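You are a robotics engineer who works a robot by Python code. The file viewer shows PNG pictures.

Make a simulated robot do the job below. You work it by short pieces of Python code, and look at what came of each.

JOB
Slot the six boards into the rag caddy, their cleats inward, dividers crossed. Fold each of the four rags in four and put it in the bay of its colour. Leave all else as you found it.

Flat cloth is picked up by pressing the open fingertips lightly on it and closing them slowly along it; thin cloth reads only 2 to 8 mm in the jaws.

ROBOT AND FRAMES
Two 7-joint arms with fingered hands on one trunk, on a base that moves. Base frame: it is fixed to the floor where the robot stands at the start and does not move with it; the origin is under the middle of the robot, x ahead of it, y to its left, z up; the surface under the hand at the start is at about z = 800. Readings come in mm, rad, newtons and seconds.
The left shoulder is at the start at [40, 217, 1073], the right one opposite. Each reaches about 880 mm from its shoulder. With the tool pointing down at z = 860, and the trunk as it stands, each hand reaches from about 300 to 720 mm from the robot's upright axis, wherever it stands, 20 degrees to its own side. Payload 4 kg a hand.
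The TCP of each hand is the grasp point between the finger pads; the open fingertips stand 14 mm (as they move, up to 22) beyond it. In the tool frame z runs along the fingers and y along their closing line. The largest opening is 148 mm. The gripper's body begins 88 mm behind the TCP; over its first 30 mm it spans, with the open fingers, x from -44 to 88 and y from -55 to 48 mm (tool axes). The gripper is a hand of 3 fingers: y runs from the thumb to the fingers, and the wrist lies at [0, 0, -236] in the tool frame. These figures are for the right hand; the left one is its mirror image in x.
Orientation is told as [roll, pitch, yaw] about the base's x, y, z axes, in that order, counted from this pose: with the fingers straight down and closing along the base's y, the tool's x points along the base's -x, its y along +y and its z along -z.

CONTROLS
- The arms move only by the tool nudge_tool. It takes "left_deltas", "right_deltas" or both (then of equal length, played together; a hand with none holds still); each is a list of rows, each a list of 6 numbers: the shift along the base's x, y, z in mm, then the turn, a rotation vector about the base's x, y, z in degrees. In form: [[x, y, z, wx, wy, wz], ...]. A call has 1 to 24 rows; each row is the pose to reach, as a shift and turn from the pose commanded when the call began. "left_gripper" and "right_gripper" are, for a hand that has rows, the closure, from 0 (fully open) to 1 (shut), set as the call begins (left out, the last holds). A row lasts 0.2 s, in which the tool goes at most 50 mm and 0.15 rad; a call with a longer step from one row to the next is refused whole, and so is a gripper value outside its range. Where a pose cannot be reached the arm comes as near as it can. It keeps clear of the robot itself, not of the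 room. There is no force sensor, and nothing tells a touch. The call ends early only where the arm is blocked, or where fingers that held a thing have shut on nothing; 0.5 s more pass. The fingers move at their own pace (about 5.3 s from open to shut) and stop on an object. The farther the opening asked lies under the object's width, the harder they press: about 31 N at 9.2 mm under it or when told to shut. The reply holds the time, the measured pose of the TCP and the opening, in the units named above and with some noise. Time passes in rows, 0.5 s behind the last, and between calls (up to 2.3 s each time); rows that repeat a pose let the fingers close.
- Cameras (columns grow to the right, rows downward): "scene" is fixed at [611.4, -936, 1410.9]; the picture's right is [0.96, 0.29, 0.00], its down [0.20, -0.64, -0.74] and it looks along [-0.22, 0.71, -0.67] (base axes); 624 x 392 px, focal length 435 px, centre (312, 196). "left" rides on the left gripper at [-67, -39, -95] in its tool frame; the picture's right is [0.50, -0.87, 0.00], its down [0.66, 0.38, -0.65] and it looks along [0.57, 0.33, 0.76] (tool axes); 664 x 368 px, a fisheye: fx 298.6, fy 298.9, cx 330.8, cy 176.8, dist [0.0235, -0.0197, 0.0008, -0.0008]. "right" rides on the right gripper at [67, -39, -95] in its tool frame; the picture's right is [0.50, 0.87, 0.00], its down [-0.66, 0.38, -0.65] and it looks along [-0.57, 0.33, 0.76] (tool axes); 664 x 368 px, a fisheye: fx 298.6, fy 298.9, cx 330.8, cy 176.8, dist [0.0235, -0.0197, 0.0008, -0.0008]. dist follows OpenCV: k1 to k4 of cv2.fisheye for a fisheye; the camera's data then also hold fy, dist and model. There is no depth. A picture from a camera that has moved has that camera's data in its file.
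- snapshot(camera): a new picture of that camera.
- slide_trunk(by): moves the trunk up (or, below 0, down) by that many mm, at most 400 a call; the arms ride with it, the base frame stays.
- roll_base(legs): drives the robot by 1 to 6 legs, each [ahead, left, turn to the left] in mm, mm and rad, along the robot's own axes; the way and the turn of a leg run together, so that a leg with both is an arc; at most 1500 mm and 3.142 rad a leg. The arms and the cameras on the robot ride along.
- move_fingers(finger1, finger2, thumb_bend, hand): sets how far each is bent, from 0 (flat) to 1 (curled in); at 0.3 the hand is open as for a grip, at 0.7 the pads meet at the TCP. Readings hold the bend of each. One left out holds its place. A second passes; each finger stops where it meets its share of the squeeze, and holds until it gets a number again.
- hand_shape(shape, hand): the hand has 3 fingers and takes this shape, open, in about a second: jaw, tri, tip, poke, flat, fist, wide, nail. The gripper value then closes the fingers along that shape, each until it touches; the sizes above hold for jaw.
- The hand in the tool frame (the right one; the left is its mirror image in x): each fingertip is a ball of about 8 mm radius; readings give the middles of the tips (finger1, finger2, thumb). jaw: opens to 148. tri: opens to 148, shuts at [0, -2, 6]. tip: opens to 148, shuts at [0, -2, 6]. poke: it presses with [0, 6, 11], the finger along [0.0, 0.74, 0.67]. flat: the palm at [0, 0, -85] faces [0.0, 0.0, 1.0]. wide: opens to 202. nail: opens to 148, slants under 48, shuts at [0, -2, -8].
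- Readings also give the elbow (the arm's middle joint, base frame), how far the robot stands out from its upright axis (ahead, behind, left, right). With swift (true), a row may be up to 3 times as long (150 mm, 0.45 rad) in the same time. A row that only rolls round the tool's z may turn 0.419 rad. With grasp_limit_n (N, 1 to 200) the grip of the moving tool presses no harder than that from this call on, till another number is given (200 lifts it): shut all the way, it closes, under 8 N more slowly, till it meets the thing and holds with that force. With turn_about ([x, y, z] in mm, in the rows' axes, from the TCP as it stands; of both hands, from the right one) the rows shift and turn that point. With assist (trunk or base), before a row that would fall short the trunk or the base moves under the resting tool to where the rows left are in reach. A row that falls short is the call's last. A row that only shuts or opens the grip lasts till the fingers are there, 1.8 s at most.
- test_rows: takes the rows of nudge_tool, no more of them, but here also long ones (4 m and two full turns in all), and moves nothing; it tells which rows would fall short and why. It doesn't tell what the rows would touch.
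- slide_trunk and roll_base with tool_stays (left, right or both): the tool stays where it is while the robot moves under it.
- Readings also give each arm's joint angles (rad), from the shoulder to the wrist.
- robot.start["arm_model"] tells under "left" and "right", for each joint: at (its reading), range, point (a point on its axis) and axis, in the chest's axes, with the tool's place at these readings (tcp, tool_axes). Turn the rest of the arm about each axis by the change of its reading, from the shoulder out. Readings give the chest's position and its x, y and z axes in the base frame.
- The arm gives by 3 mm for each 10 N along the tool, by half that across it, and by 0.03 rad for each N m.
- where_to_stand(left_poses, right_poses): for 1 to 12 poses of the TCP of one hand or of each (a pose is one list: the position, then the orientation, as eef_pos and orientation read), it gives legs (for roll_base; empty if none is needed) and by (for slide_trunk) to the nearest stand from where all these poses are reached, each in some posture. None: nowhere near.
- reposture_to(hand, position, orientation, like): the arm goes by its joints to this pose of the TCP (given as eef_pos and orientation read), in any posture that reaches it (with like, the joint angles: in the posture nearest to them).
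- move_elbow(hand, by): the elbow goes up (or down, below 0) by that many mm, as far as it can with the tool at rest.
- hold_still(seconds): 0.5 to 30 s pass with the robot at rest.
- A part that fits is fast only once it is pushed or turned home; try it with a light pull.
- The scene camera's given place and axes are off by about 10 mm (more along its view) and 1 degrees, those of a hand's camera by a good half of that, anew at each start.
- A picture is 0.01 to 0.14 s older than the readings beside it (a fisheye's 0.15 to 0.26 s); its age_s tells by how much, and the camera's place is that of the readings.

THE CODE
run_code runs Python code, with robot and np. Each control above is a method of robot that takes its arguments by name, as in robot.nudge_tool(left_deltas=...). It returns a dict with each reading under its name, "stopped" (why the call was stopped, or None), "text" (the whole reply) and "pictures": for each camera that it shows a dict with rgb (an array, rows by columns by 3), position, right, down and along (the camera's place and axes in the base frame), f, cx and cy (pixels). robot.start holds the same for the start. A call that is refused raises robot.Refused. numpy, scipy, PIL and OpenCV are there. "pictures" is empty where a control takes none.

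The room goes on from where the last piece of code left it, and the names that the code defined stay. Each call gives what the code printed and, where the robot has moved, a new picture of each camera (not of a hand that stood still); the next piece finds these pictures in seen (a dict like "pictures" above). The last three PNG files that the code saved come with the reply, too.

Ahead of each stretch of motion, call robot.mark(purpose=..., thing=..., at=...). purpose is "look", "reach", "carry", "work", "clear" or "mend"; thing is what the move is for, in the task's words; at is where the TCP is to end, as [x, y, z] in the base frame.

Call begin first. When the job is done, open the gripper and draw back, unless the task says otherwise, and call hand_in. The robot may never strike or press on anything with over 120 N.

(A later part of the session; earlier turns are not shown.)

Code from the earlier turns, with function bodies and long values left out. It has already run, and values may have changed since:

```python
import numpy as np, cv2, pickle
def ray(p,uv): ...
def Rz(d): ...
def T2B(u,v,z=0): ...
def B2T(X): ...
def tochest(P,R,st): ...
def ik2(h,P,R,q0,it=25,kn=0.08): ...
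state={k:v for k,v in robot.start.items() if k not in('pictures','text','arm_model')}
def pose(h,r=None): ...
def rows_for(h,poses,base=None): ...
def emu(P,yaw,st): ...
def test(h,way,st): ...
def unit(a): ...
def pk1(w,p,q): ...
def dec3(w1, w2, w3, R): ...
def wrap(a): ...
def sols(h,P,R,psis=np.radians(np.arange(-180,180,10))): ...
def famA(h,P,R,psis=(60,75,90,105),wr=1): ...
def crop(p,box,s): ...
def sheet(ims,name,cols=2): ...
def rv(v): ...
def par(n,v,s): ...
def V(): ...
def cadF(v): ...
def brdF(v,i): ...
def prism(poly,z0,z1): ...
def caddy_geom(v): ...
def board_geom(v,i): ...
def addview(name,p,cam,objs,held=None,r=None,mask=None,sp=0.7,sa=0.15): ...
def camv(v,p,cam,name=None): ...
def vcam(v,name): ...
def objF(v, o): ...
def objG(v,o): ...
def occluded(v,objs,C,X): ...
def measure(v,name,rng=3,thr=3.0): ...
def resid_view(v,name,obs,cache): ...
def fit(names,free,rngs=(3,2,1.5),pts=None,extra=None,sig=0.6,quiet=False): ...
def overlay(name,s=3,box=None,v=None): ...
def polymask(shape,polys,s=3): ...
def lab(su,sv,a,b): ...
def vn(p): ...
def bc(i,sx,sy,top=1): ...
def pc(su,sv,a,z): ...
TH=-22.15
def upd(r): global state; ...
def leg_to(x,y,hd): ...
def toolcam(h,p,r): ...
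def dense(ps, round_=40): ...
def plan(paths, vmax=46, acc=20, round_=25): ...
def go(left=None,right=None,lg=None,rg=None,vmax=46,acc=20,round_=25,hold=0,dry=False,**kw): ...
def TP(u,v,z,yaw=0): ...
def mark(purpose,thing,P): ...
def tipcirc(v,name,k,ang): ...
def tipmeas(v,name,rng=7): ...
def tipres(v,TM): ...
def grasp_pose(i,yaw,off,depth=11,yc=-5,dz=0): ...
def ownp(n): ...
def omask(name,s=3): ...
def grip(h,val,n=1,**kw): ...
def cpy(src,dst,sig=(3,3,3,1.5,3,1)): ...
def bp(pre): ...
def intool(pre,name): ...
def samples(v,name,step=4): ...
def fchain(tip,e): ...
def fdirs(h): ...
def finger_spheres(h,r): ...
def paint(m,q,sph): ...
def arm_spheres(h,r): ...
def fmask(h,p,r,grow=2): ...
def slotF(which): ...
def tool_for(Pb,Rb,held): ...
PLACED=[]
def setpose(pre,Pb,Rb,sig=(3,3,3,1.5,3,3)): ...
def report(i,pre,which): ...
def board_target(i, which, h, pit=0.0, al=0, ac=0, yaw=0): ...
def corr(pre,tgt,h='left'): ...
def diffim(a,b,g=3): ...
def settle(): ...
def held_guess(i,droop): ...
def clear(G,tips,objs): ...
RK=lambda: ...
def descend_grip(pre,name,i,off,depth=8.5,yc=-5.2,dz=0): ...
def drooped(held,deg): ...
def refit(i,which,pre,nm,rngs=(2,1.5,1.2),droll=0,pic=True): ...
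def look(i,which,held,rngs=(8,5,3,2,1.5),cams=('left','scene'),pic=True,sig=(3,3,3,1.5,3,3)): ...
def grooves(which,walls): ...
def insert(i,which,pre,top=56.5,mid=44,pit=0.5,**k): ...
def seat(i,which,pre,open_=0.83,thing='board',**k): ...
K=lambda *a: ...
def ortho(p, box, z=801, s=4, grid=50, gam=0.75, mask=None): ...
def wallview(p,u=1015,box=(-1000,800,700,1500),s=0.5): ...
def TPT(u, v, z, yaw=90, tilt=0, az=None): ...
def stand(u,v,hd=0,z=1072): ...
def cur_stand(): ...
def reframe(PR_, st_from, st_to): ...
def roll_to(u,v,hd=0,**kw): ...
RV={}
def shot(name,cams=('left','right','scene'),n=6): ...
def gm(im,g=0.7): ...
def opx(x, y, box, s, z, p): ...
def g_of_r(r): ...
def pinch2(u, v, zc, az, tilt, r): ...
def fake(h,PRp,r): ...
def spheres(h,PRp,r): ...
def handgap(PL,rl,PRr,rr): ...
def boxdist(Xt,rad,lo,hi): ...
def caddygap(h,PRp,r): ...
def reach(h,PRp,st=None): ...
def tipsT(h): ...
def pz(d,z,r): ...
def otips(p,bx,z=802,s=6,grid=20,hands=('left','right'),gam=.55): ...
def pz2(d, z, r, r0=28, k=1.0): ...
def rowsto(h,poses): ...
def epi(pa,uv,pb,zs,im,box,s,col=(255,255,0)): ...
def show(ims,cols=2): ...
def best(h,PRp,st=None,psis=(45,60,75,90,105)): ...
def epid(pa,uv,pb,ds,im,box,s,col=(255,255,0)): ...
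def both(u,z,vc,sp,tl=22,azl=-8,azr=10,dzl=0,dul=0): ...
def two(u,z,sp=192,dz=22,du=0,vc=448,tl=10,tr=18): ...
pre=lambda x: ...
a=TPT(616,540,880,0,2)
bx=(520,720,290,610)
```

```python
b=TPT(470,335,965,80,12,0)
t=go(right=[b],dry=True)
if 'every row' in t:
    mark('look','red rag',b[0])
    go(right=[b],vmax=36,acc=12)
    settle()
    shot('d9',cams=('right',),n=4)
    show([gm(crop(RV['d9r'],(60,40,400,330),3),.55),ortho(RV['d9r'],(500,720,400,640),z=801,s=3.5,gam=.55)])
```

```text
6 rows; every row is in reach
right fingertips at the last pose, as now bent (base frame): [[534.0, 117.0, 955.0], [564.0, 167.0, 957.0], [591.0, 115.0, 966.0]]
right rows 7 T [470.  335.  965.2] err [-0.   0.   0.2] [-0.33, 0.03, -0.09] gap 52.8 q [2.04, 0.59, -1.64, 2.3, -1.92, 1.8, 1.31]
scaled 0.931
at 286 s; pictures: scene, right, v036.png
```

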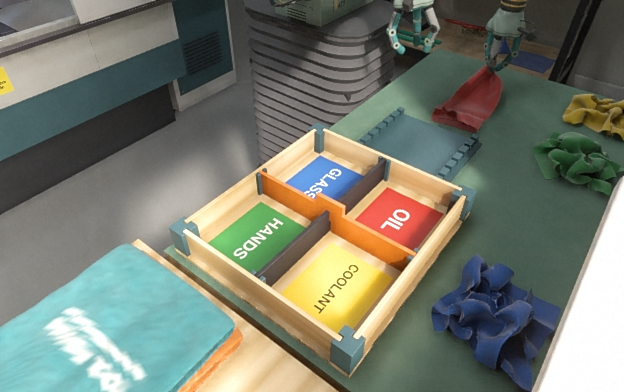

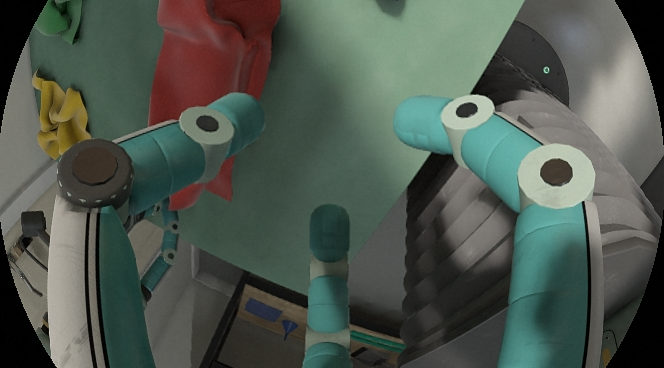

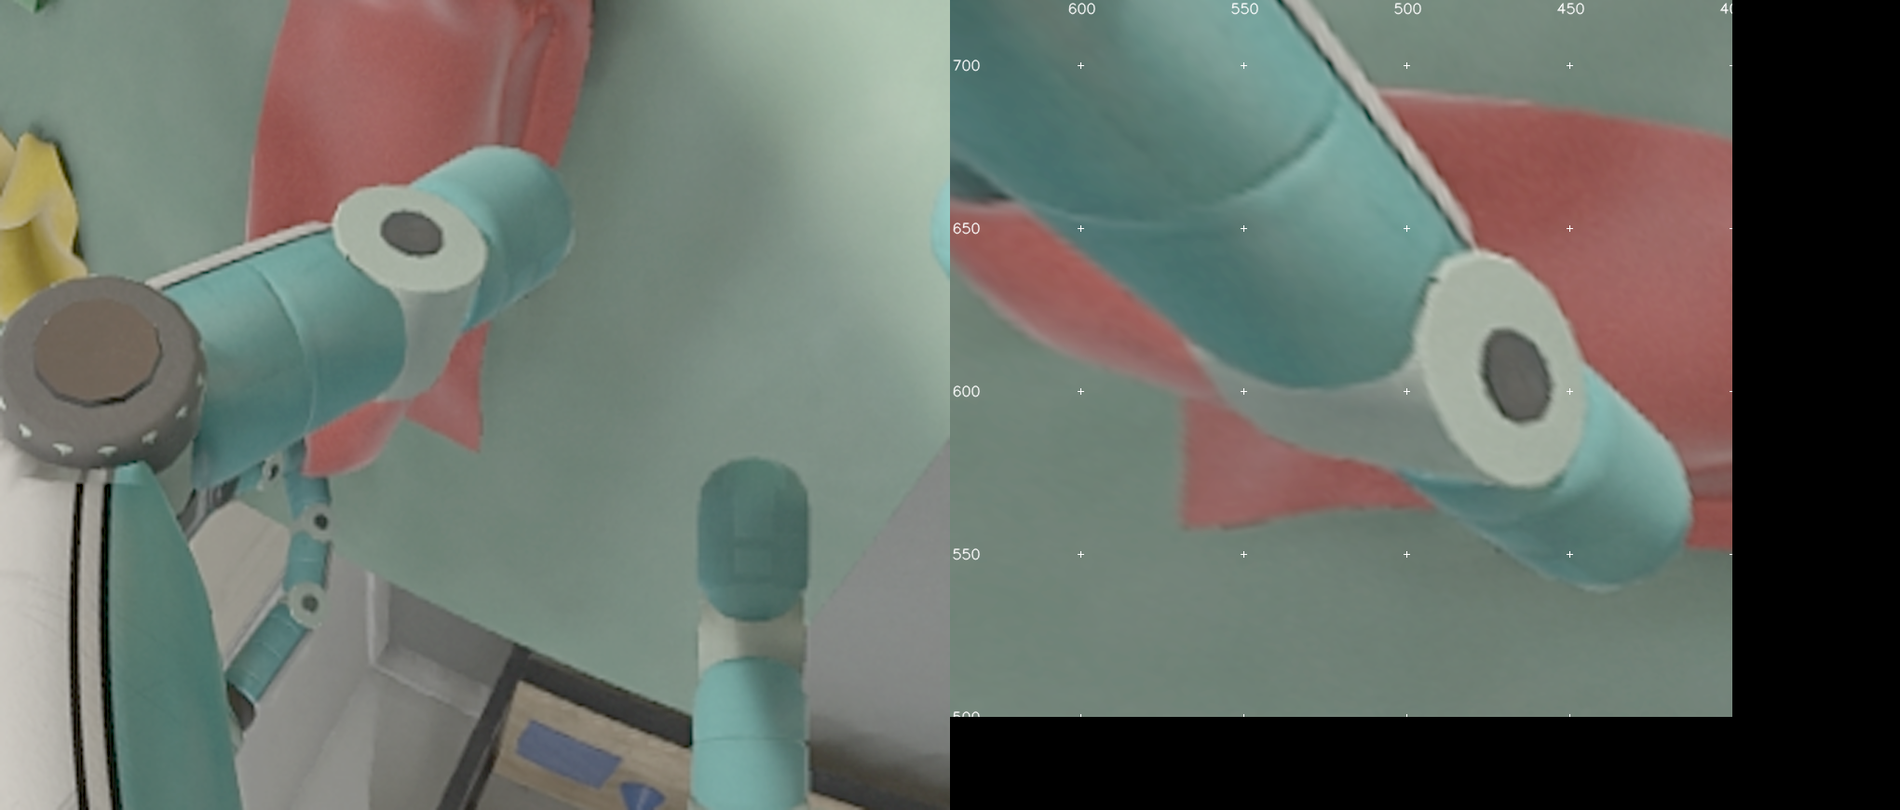

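```python
a=TPT(619,551,820,0,2)
mark('mend','red rag',a[0])
go(left=[a],vmax=18,acc=6)
a=pose('left')
up=[(a[0]+[0,0,d],a[1]) for d in (0,0,1,3,8,16,26,34)]
r=upd(robot.nudge_tool(left_deltas=rows_for('left',up),left_gripper=g_of_r(26)))
a=pose('left')
roll=[(a[0],a[1]@rv([0,0,-x])) for x in (10,28,50,73,96,119,142,160,173,180)]
print(robot.test_rows(left_deltas=rows_for('left',roll))['text'][:200])
r=upd(robot.nudge_tool(left_deltas=rows_for('left',roll)))
print(r['stopped'],state['left_joint angles'],B2T(state['left_eef_pos']),tipsT('left'))
settle()
shot('e1',cams=('left','scene'),n=3)
bx=(530,700,440,610)
show([otips(RV['e1l'],bx,s=5),gm(crop(RV['e1l'],(170,0,500,280),3),.55)])
```

```text
left rows 6 T [619.  551.4 819.9] err [ 0.1  0.3 -0.1] [-0.21, -0.04, -0.14] gap 0.0 q [1.69, 0.44, -1.79, 1.6, -1.94, 1.62, -0.92]
every row is in reach
left fingertips at the last pose, as now bent (base frame): [[755.0, 274.0, 849.0], [797.0, 257.0, 848.0], [791.0, 301.0, 847.0]]
None [1.513, 0.436, -1.408, 1.588, -2.306, 2.065, 2.019] [618.9 550.7 854. ] [[596.3 537.8 848.8]
 [641.3 537.8 848.3]
 [618.5 576.5 846.9]]
scaled 0.96
at 294 s; pictures: scene, left, v037.png
```

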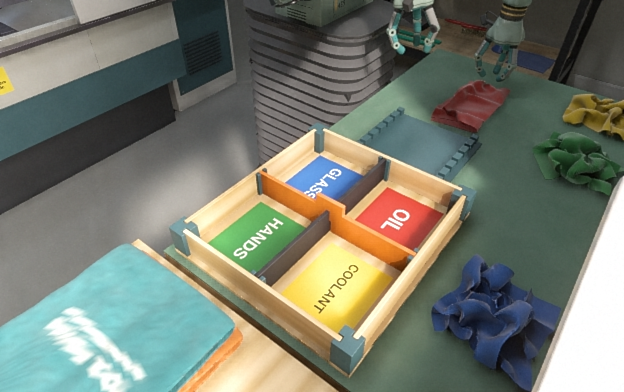

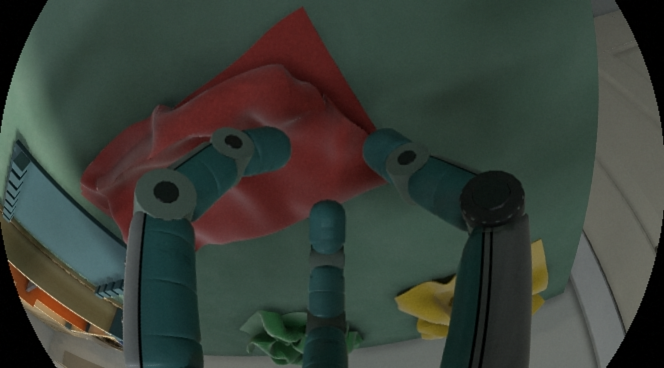

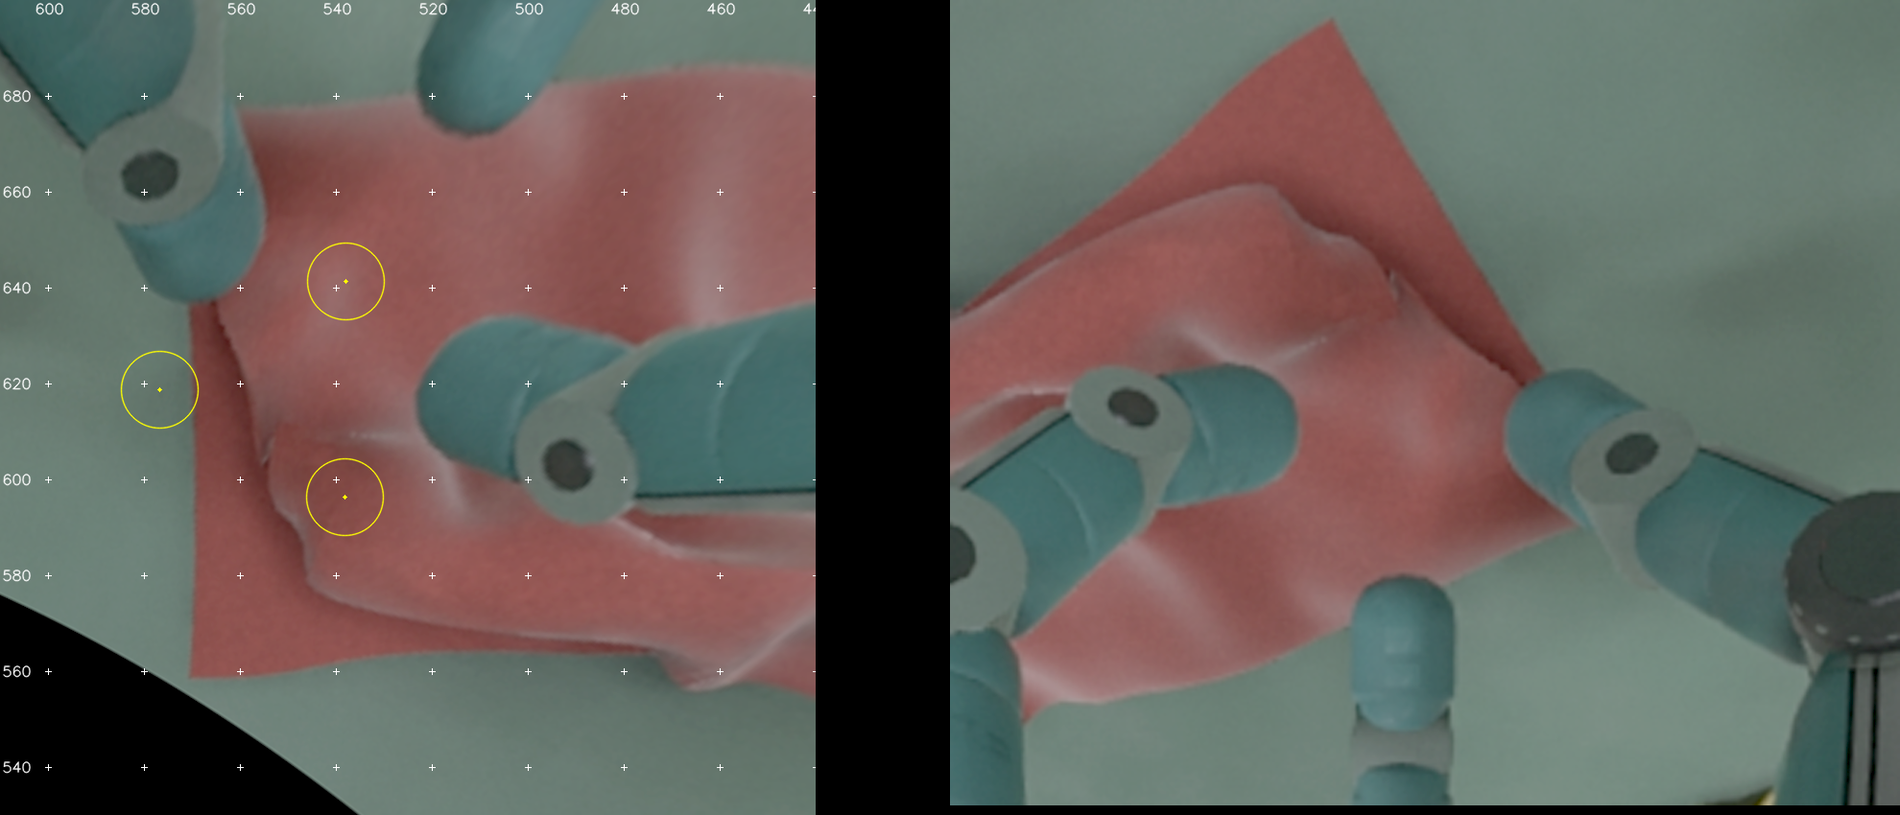

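```python
tg=TPT(622,532,816.6,180,4,-90)
mark('mend','red rag',tg[0])
r=upd(robot.move_fingers(finger1=0.69,finger2=0.69,thumb_bend=0.48,hand='left')); print(state['left_fingertips'])
go(left=[TPT(622,532,832,180,4,-90),tg],vmax=14,acc=6,round_=8); print(tipsT('left'),state['left_fingertips'])
shot('e2',cams=('left',),n=2)
bx=(550,690,480,610)
show([otips(RV['e2l'],bx,s=5),gm(crop(RV['e2l'],(200,0,530,280),3),.55)])
```

```text
[[-8.7, 5.3, 5.8], [9.7, 4.9, 6.4], [0.1, -47.9, 6.3]]
left rows 5 T [621.7 532.4 817.3] err [-0.2  0.5  0.7] [0.51, -0.09, -0.23] gap 39.1 q [1.43, 0.4, -1.4, 1.56, -2.33, 1.99, 2.05]
[[612.9 526.8 811.9]
 [631.3 527.1 811.2]
 [621.9 579.8 808.1]] [[-8.7, 5.3, 5.8], [9.7, 4.9, 6.4], [0.1, -47.9, 6.3]]
scaled 0.96
at 296 s; pictures: scene, left, v038.png
```

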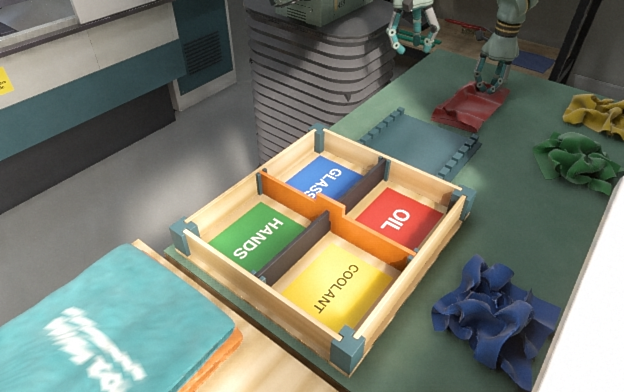

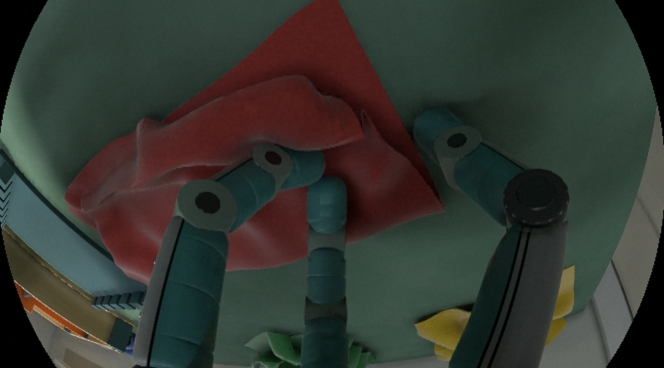

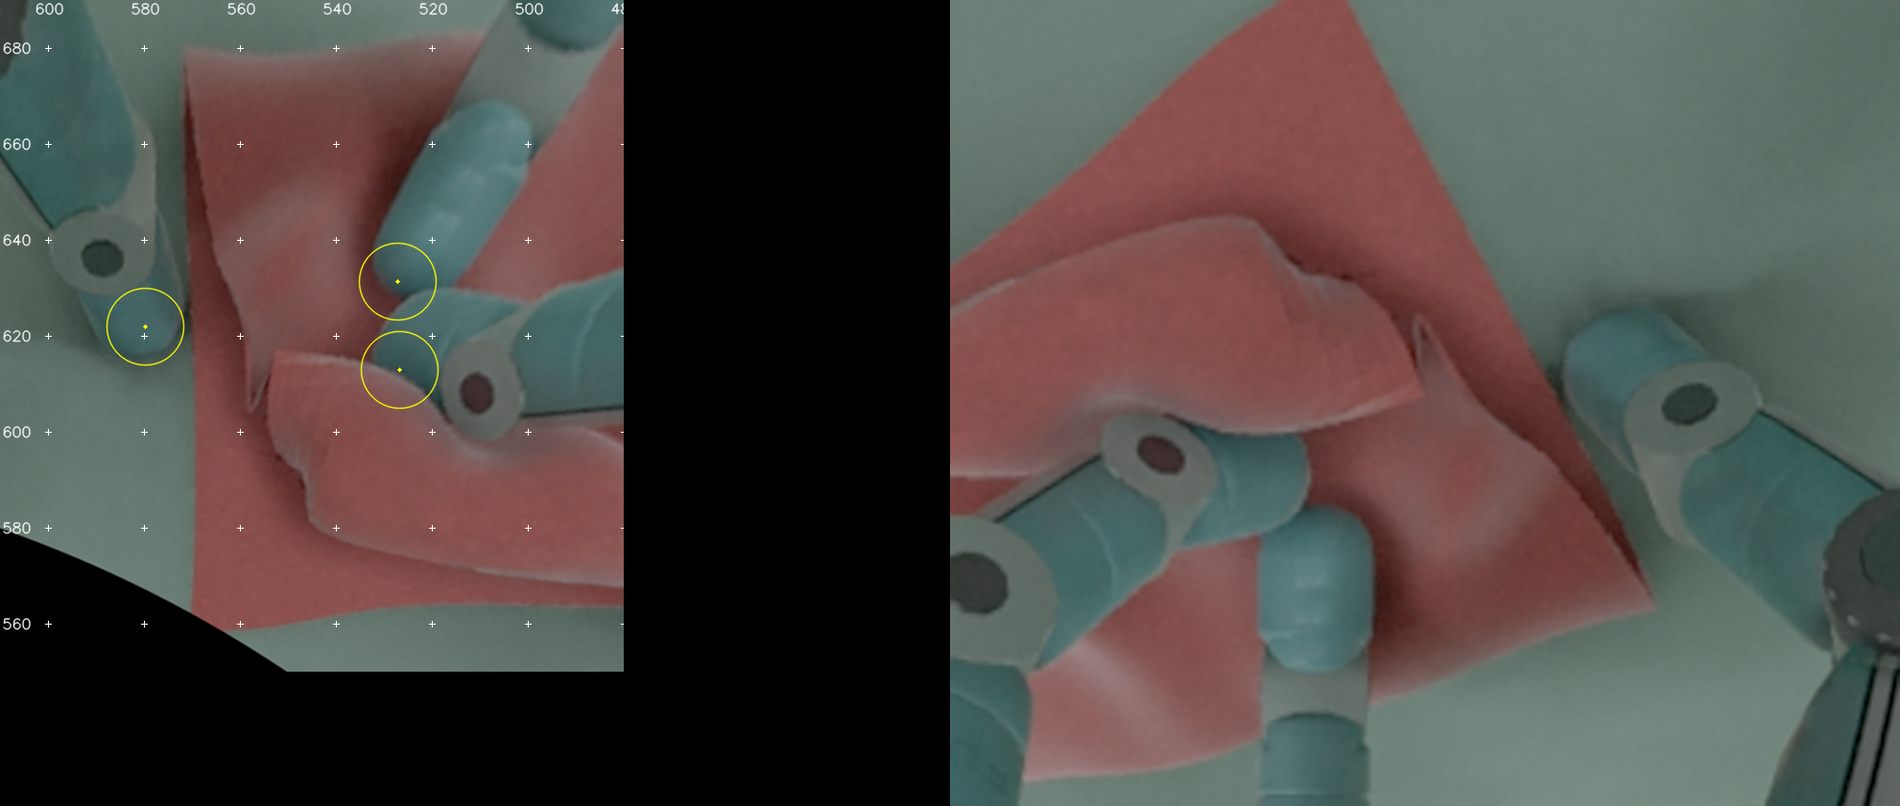

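```python
mark('work','red rag',state['left_eef_pos'])
r=upd(robot.move_fingers(thumb_bend=0.6,hand='left')); print(tipsT('left'),state['left_fingertips'])
shot('e3',cams=('left',),n=1)
show([otips(RV['e3l'],bx,s=5),gm(crop(RV['e3l'],(200,0,530,280),3),.55)])
```

```text
[[613.4 526.7 811.4]
 [631.8 527.  810.7]
 [622.5 550.  810.2]] [[-8.7, 5.3, 5.8], [9.7, 4.9, 6.4], [0.4, -18.1, 5.3]]
scaled 0.96
at 298 s; pictures: scene, left, v039.png
```

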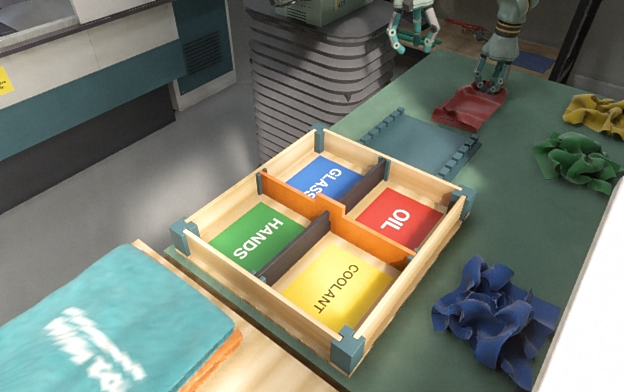

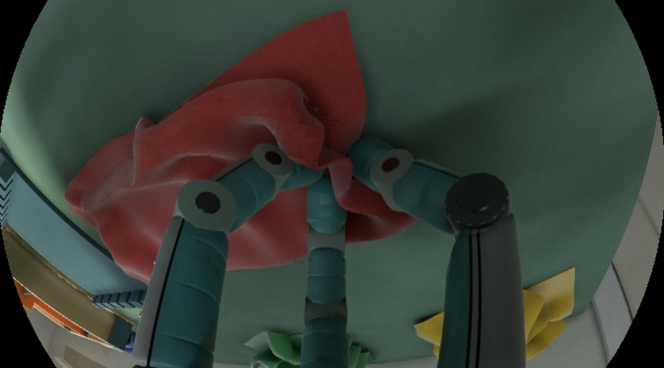

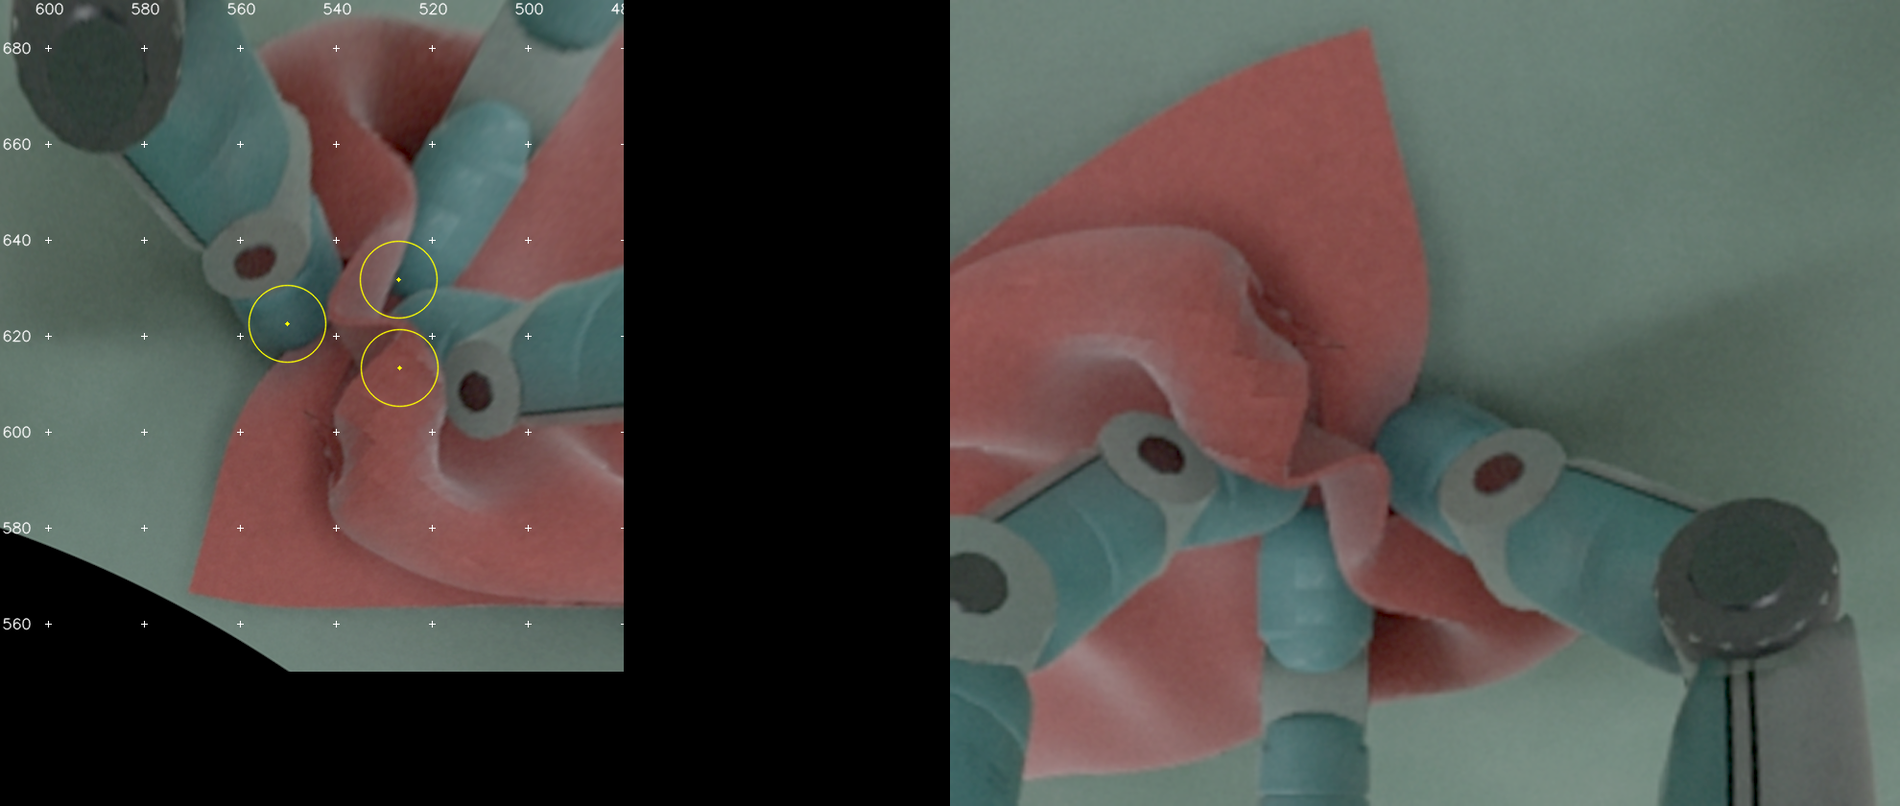

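```python
print(state['left_finger_gap'])
grip('left',1.0); print(state['left_bend'])
shot('e4',cams=('left',),n=1)
a=TPT(620,530,880,180,4,-90)
mark('carry','red rag',a[0])
go(left=[a],vmax=14,acc=4)
print(state['left_fingertips'])
shot('e5',n=1)
show([gm(crop(RV['e4l'],(200,0,530,280),3),.55),gm(crop(RV['e5l'],(130,0,460,280),3),.55),gm(crop(RV['e5r'],(100,60,300,260),4),.6),gm(crop(RV['e5s'],(420,40,540,150),7),.7)])
```

```text
9.4
gap 0.5 [[-4.6, 1.7, 7.4], [5.0, 2.8, 6.2], [0.8, -12.8, 7.2]] [622.  531.9 818.3]
[0.71, 0.71, 0.67]
left rows 7 T [620.  529.6 878.3] err [-0.2 -0.3 -1.7] [0.16, -0.19, -0.17] gap 0.5 q [1.55, 0.4, -1.38, 1.57, -2.28, 2.08, 2.03]
[[-4.6, 1.7, 7.4], [5.0, 2.8, 6.2], [0.8, -12.8, 7.2]]
scaled 0.96
at 301 s; pictures: scene, left, v040.png
```

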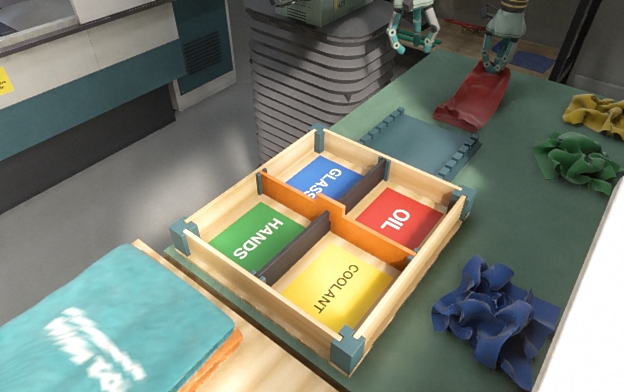

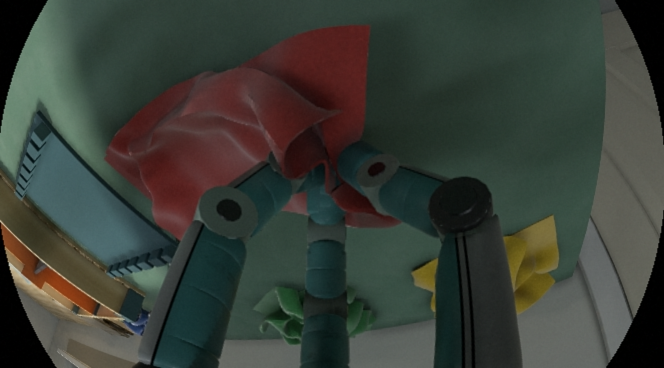

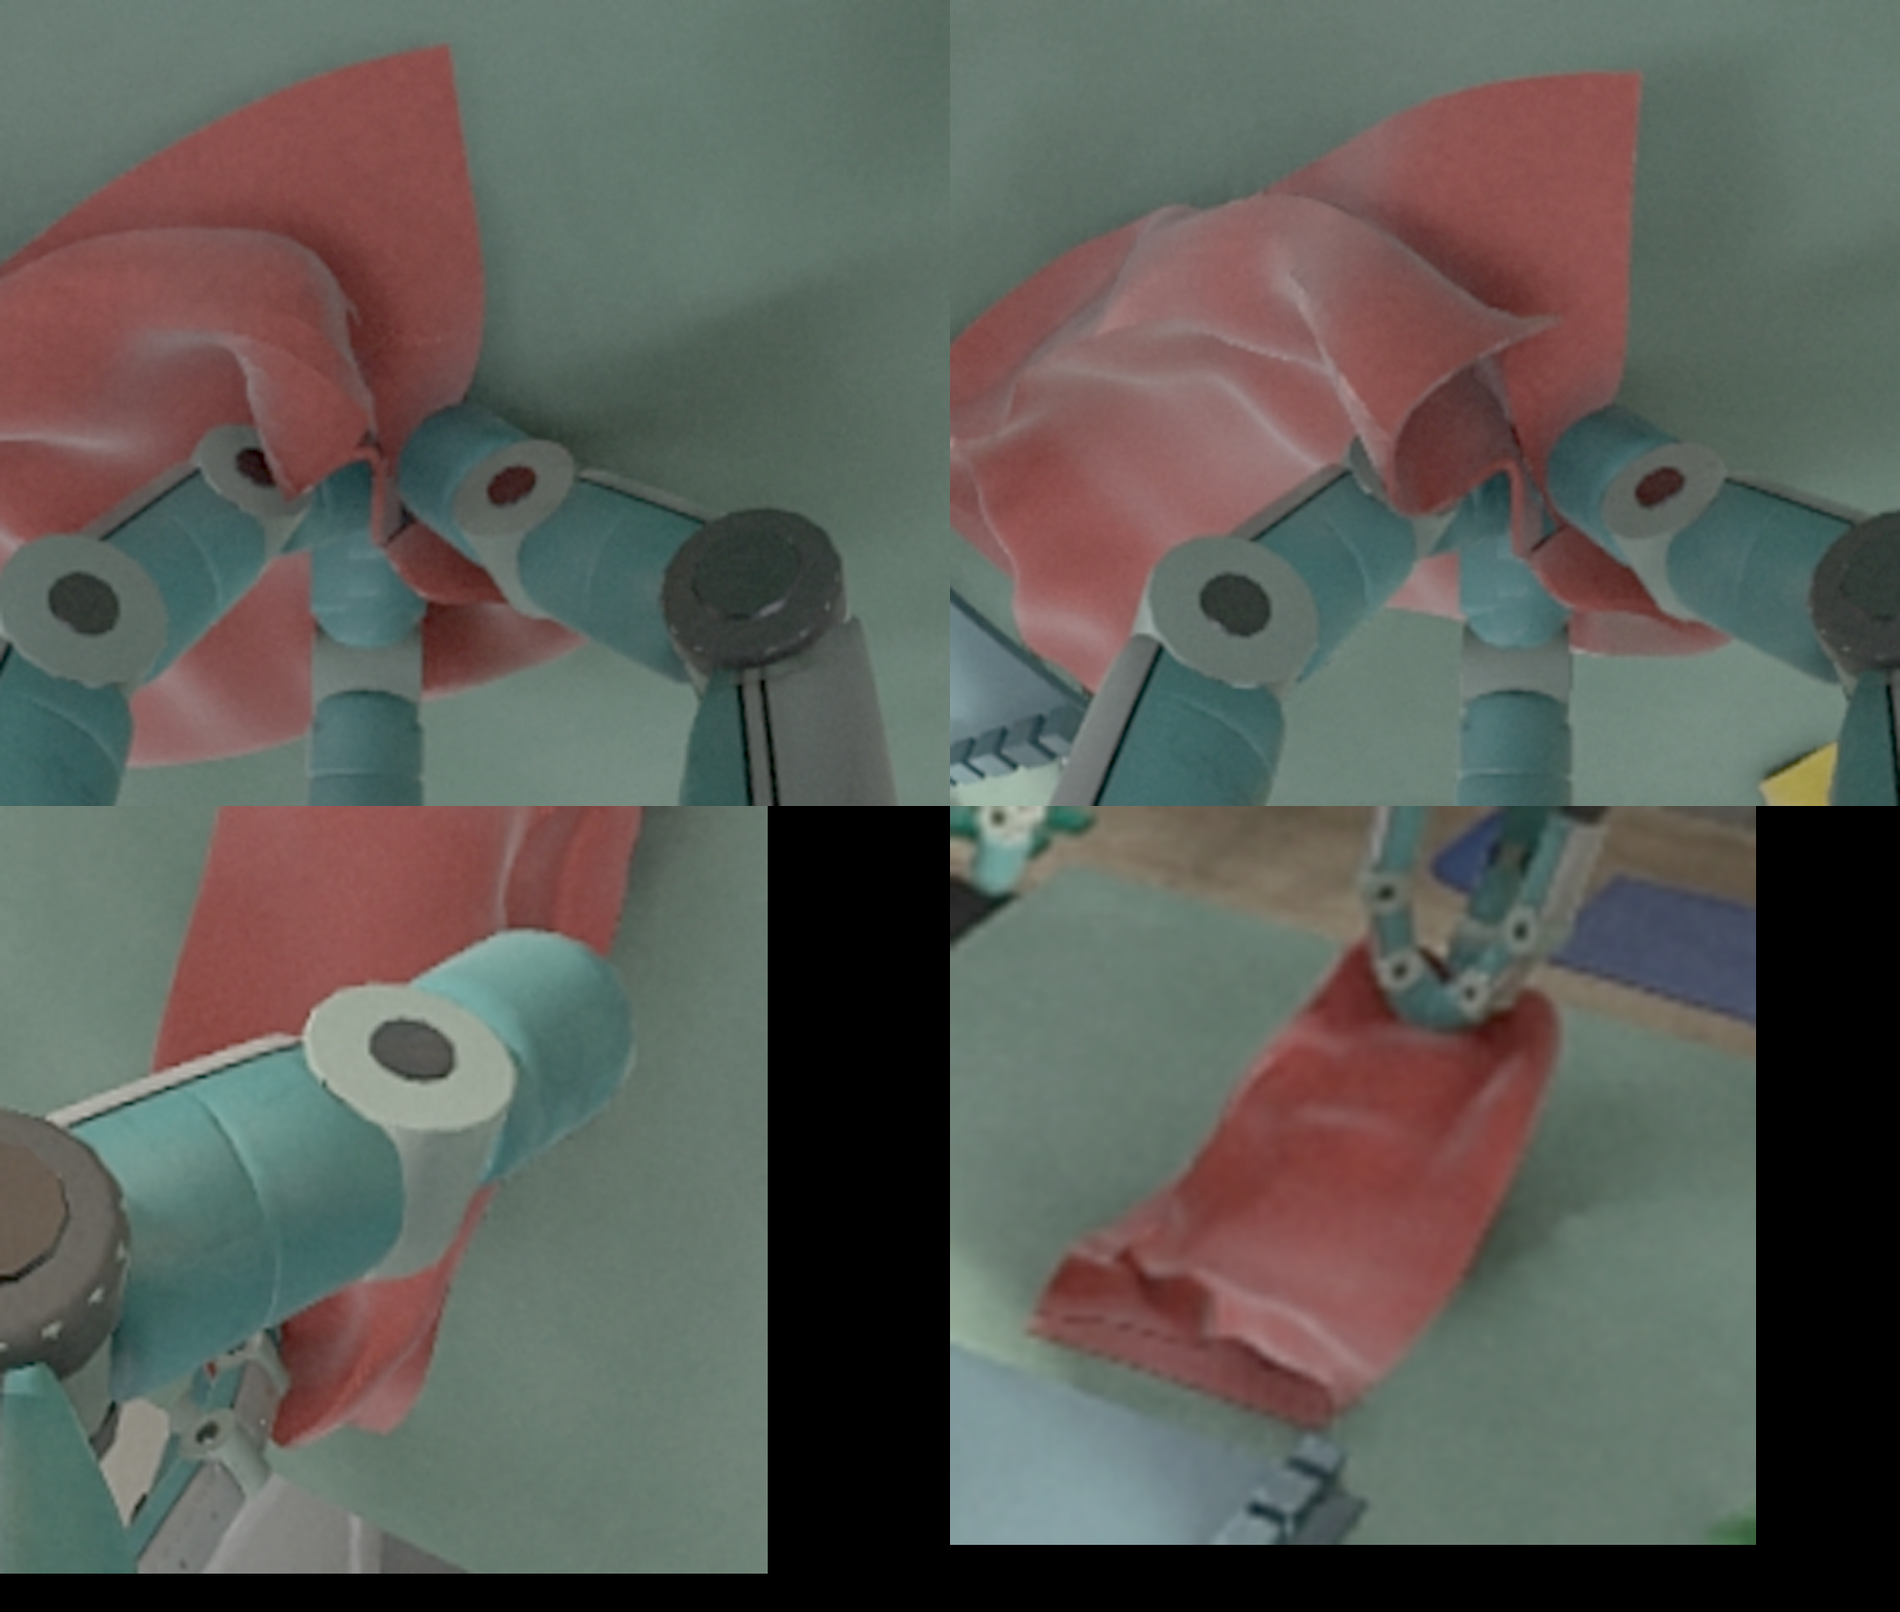

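```python
way=[TPT(640,545,1000,180,2,-90),TPT(674,615,1125,180,0,-90)]
t=go(left=way,dry=True)
if 'every row' in t:
    mark('carry','red rag',way[-1][0])
    go(left=way,vmax=30,acc=6,round_=60)
    settle()
    shot('e6',n=1)
    show([gm(crop(RV['e6l'],(130,0,460,280),3),.55),gm(crop(RV['e6r'],(0,60,300,368),3),.6),gm(crop(RV['e6s'],(460,0,600,110),7),.7)])
print({k:(x if not hasattr(x,'shape') else x.round(1)) for k,x in PLACED.items()} if isinstance(PLACED,dict) else PLACED)
```

```text
8 rows; every row is in reach
left fingertips at the last pose, as now bent (base frame): [[851.0, 316.0, 1118.0], [860.0, 311.0, 1118.0], [862.0, 328.0, 1119.0]]
left rows 14 T [ 674.1  615.7 1125.3] err [0.4 0.6 0.3] [0.21, -0.09, 0.46] gap 0.5 q [2.13, 0.26, -1.76, 0.82, -2.1, 2.46, 1.2]
scaled 0.96
[(1, 'h10_'), (3, 'h17_'), (4, 'h22_'), (6, 'h27_'), (2, 'h32_'), (5, 'h37_')]
at 305 s; pictures: scene, left, v041.png
```

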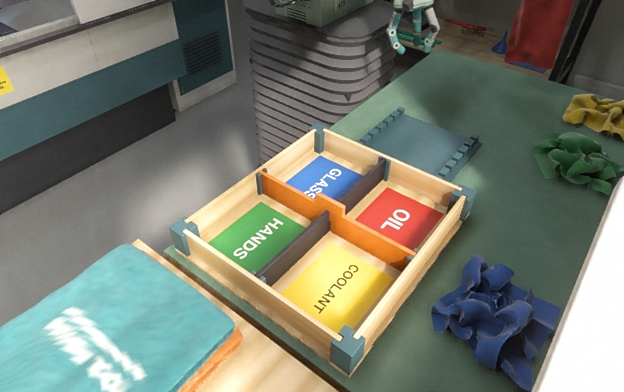

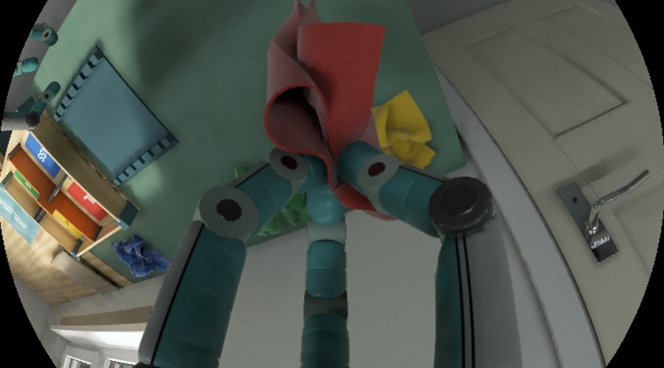

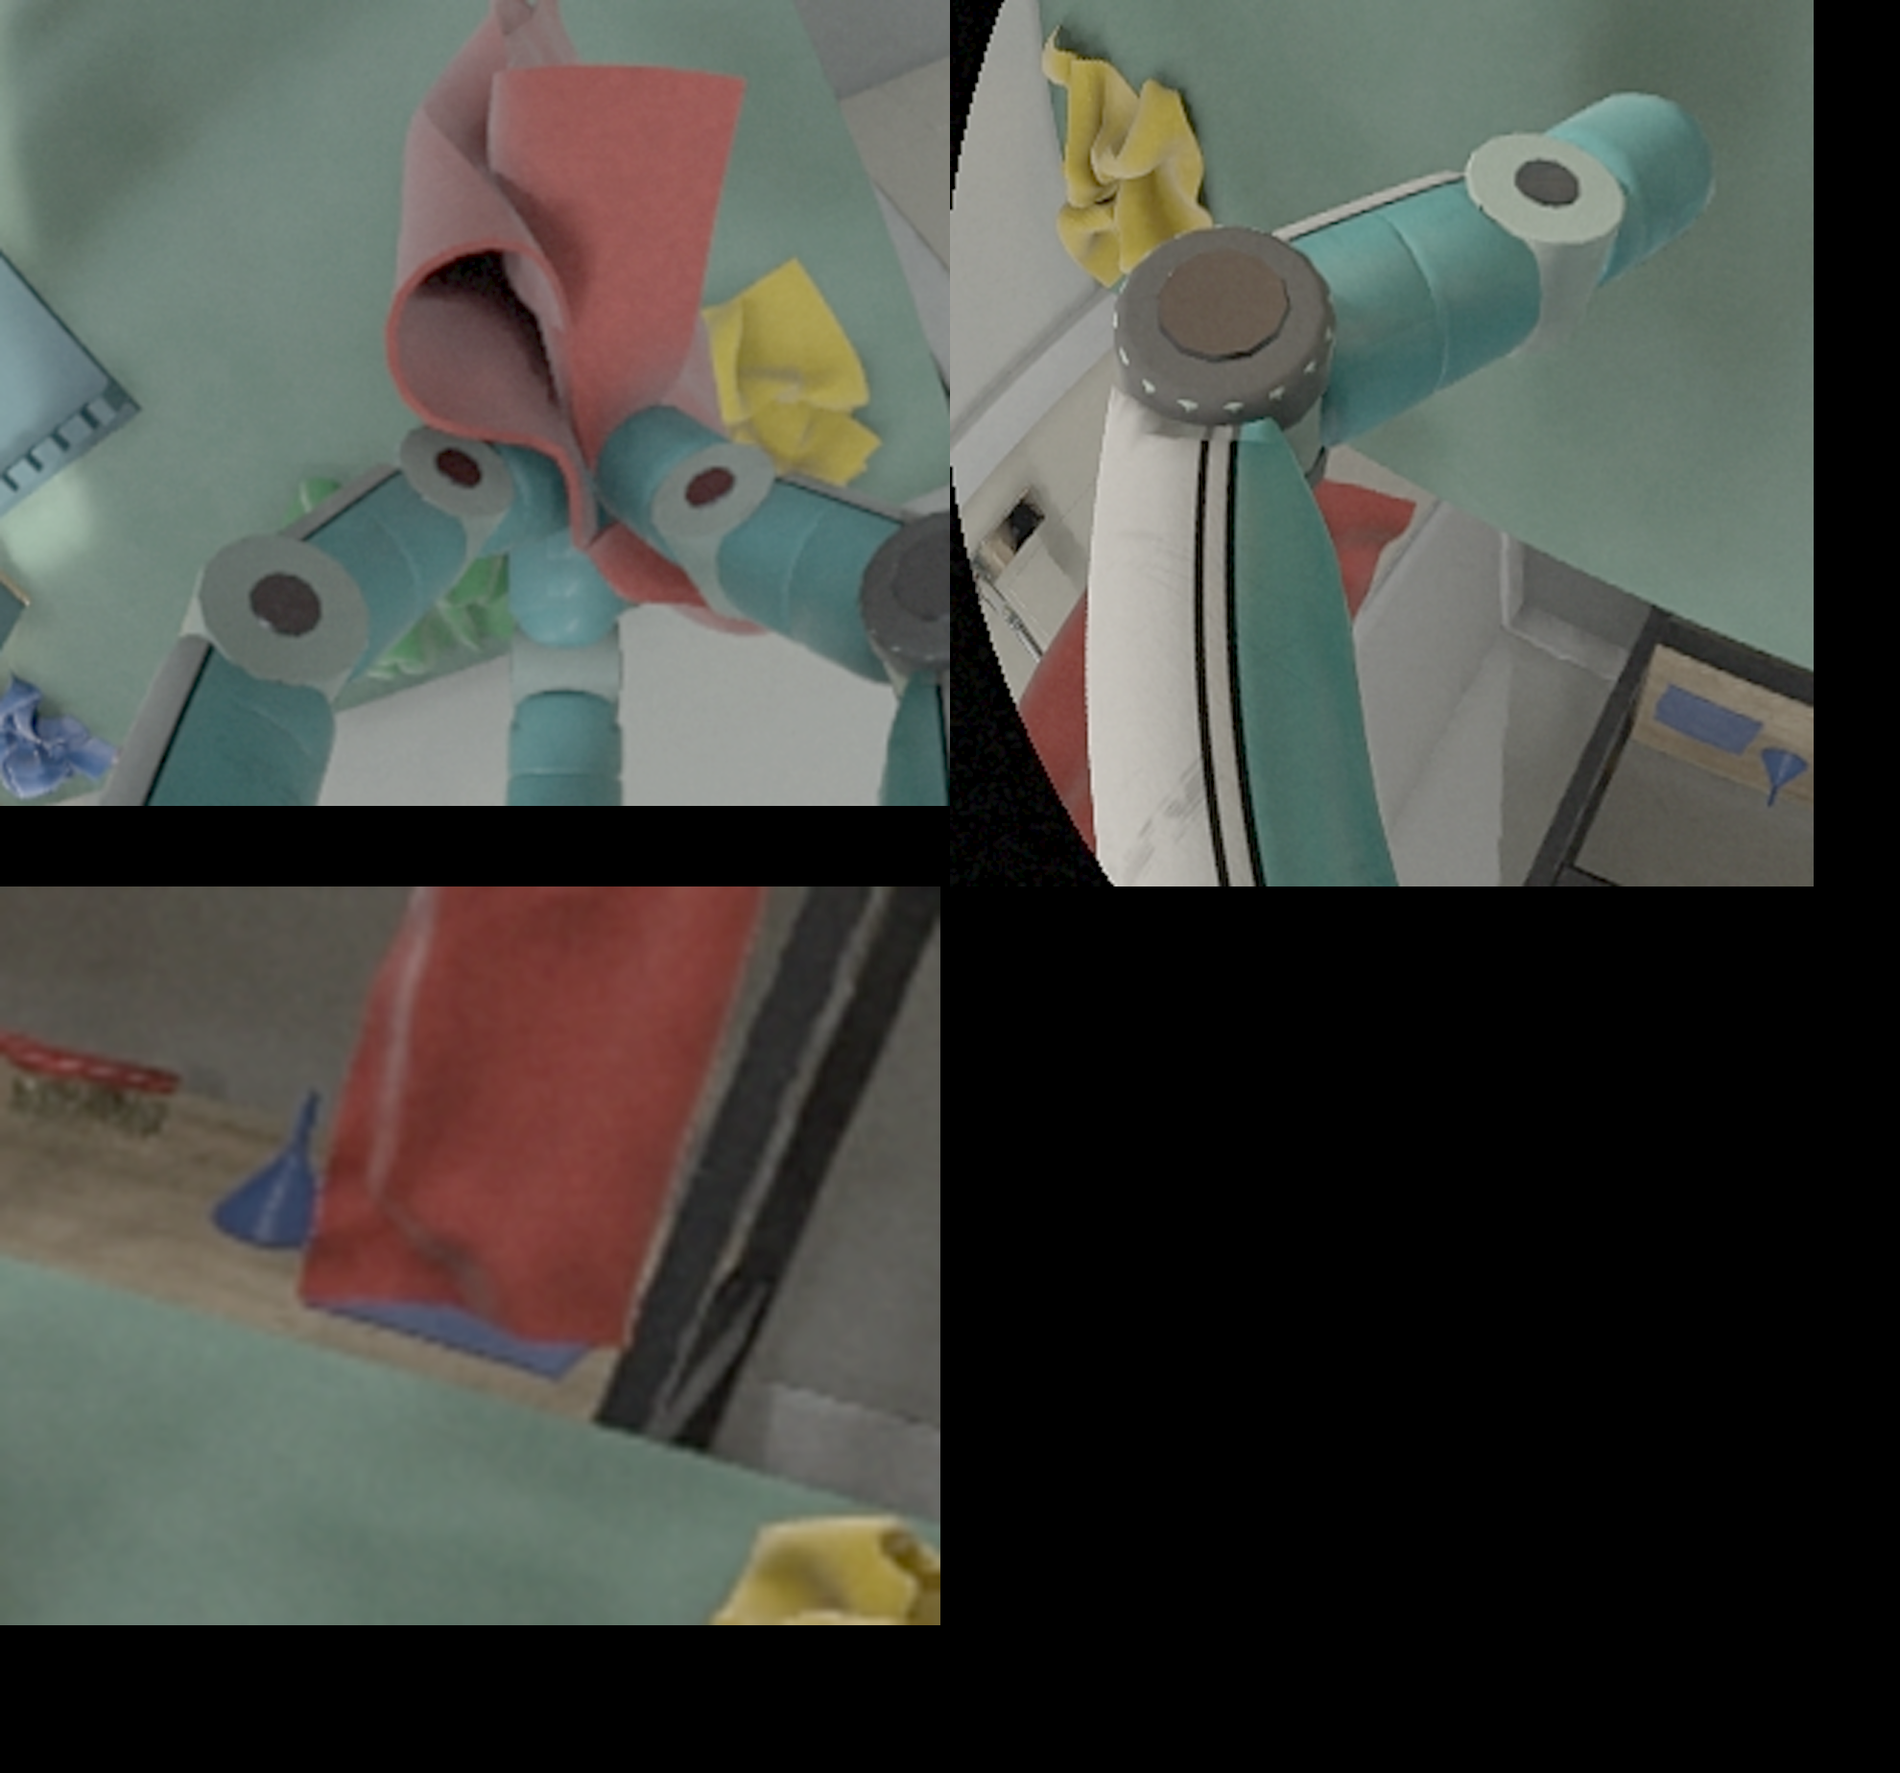

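```python
def onv(p,uv,vv):
    d=ray(p,np.array([uv],float))[0]@Rz(TH); o=B2T(p['position']); return o+d*(vv-o[1])/d[1]
def onu(p,uv,uu):
    d=ray(p,np.array([uv],float))[0]@Rz(TH); o=B2T(p['position']); return o+d*(uu-o[0])/d[0]
k=6.72
print(onv(RV['e6s'],(460+300/k,(1300-886)/k),612),onv(RV['e6s'],(460+625/k,(1345-886)/k),612))
mark('carry','red rag',T2B(676,15,1125))
roll_to(92,-148)
print(B2T(state['left_eef_pos']),B2T(state['right_eef_pos']))
settle()
shot('e7',n=1)
show([gm(crop(RV['e7s'],(340,10,520,260),4),.8),gm(crop(RV['e7l'],(130,0,460,280),3),.7)])
```

```text
[625.5 612.  863.8] [750.8 612.  882. ]
base T [  93.  -154.3] hd 0.1 chest z 1069.9
[ 676.7    9.3 1125.1] [ 472.2 -271.8  965.4]
scaled 0.96
at 310 s; pictures: scene, right, left, v042.png
```

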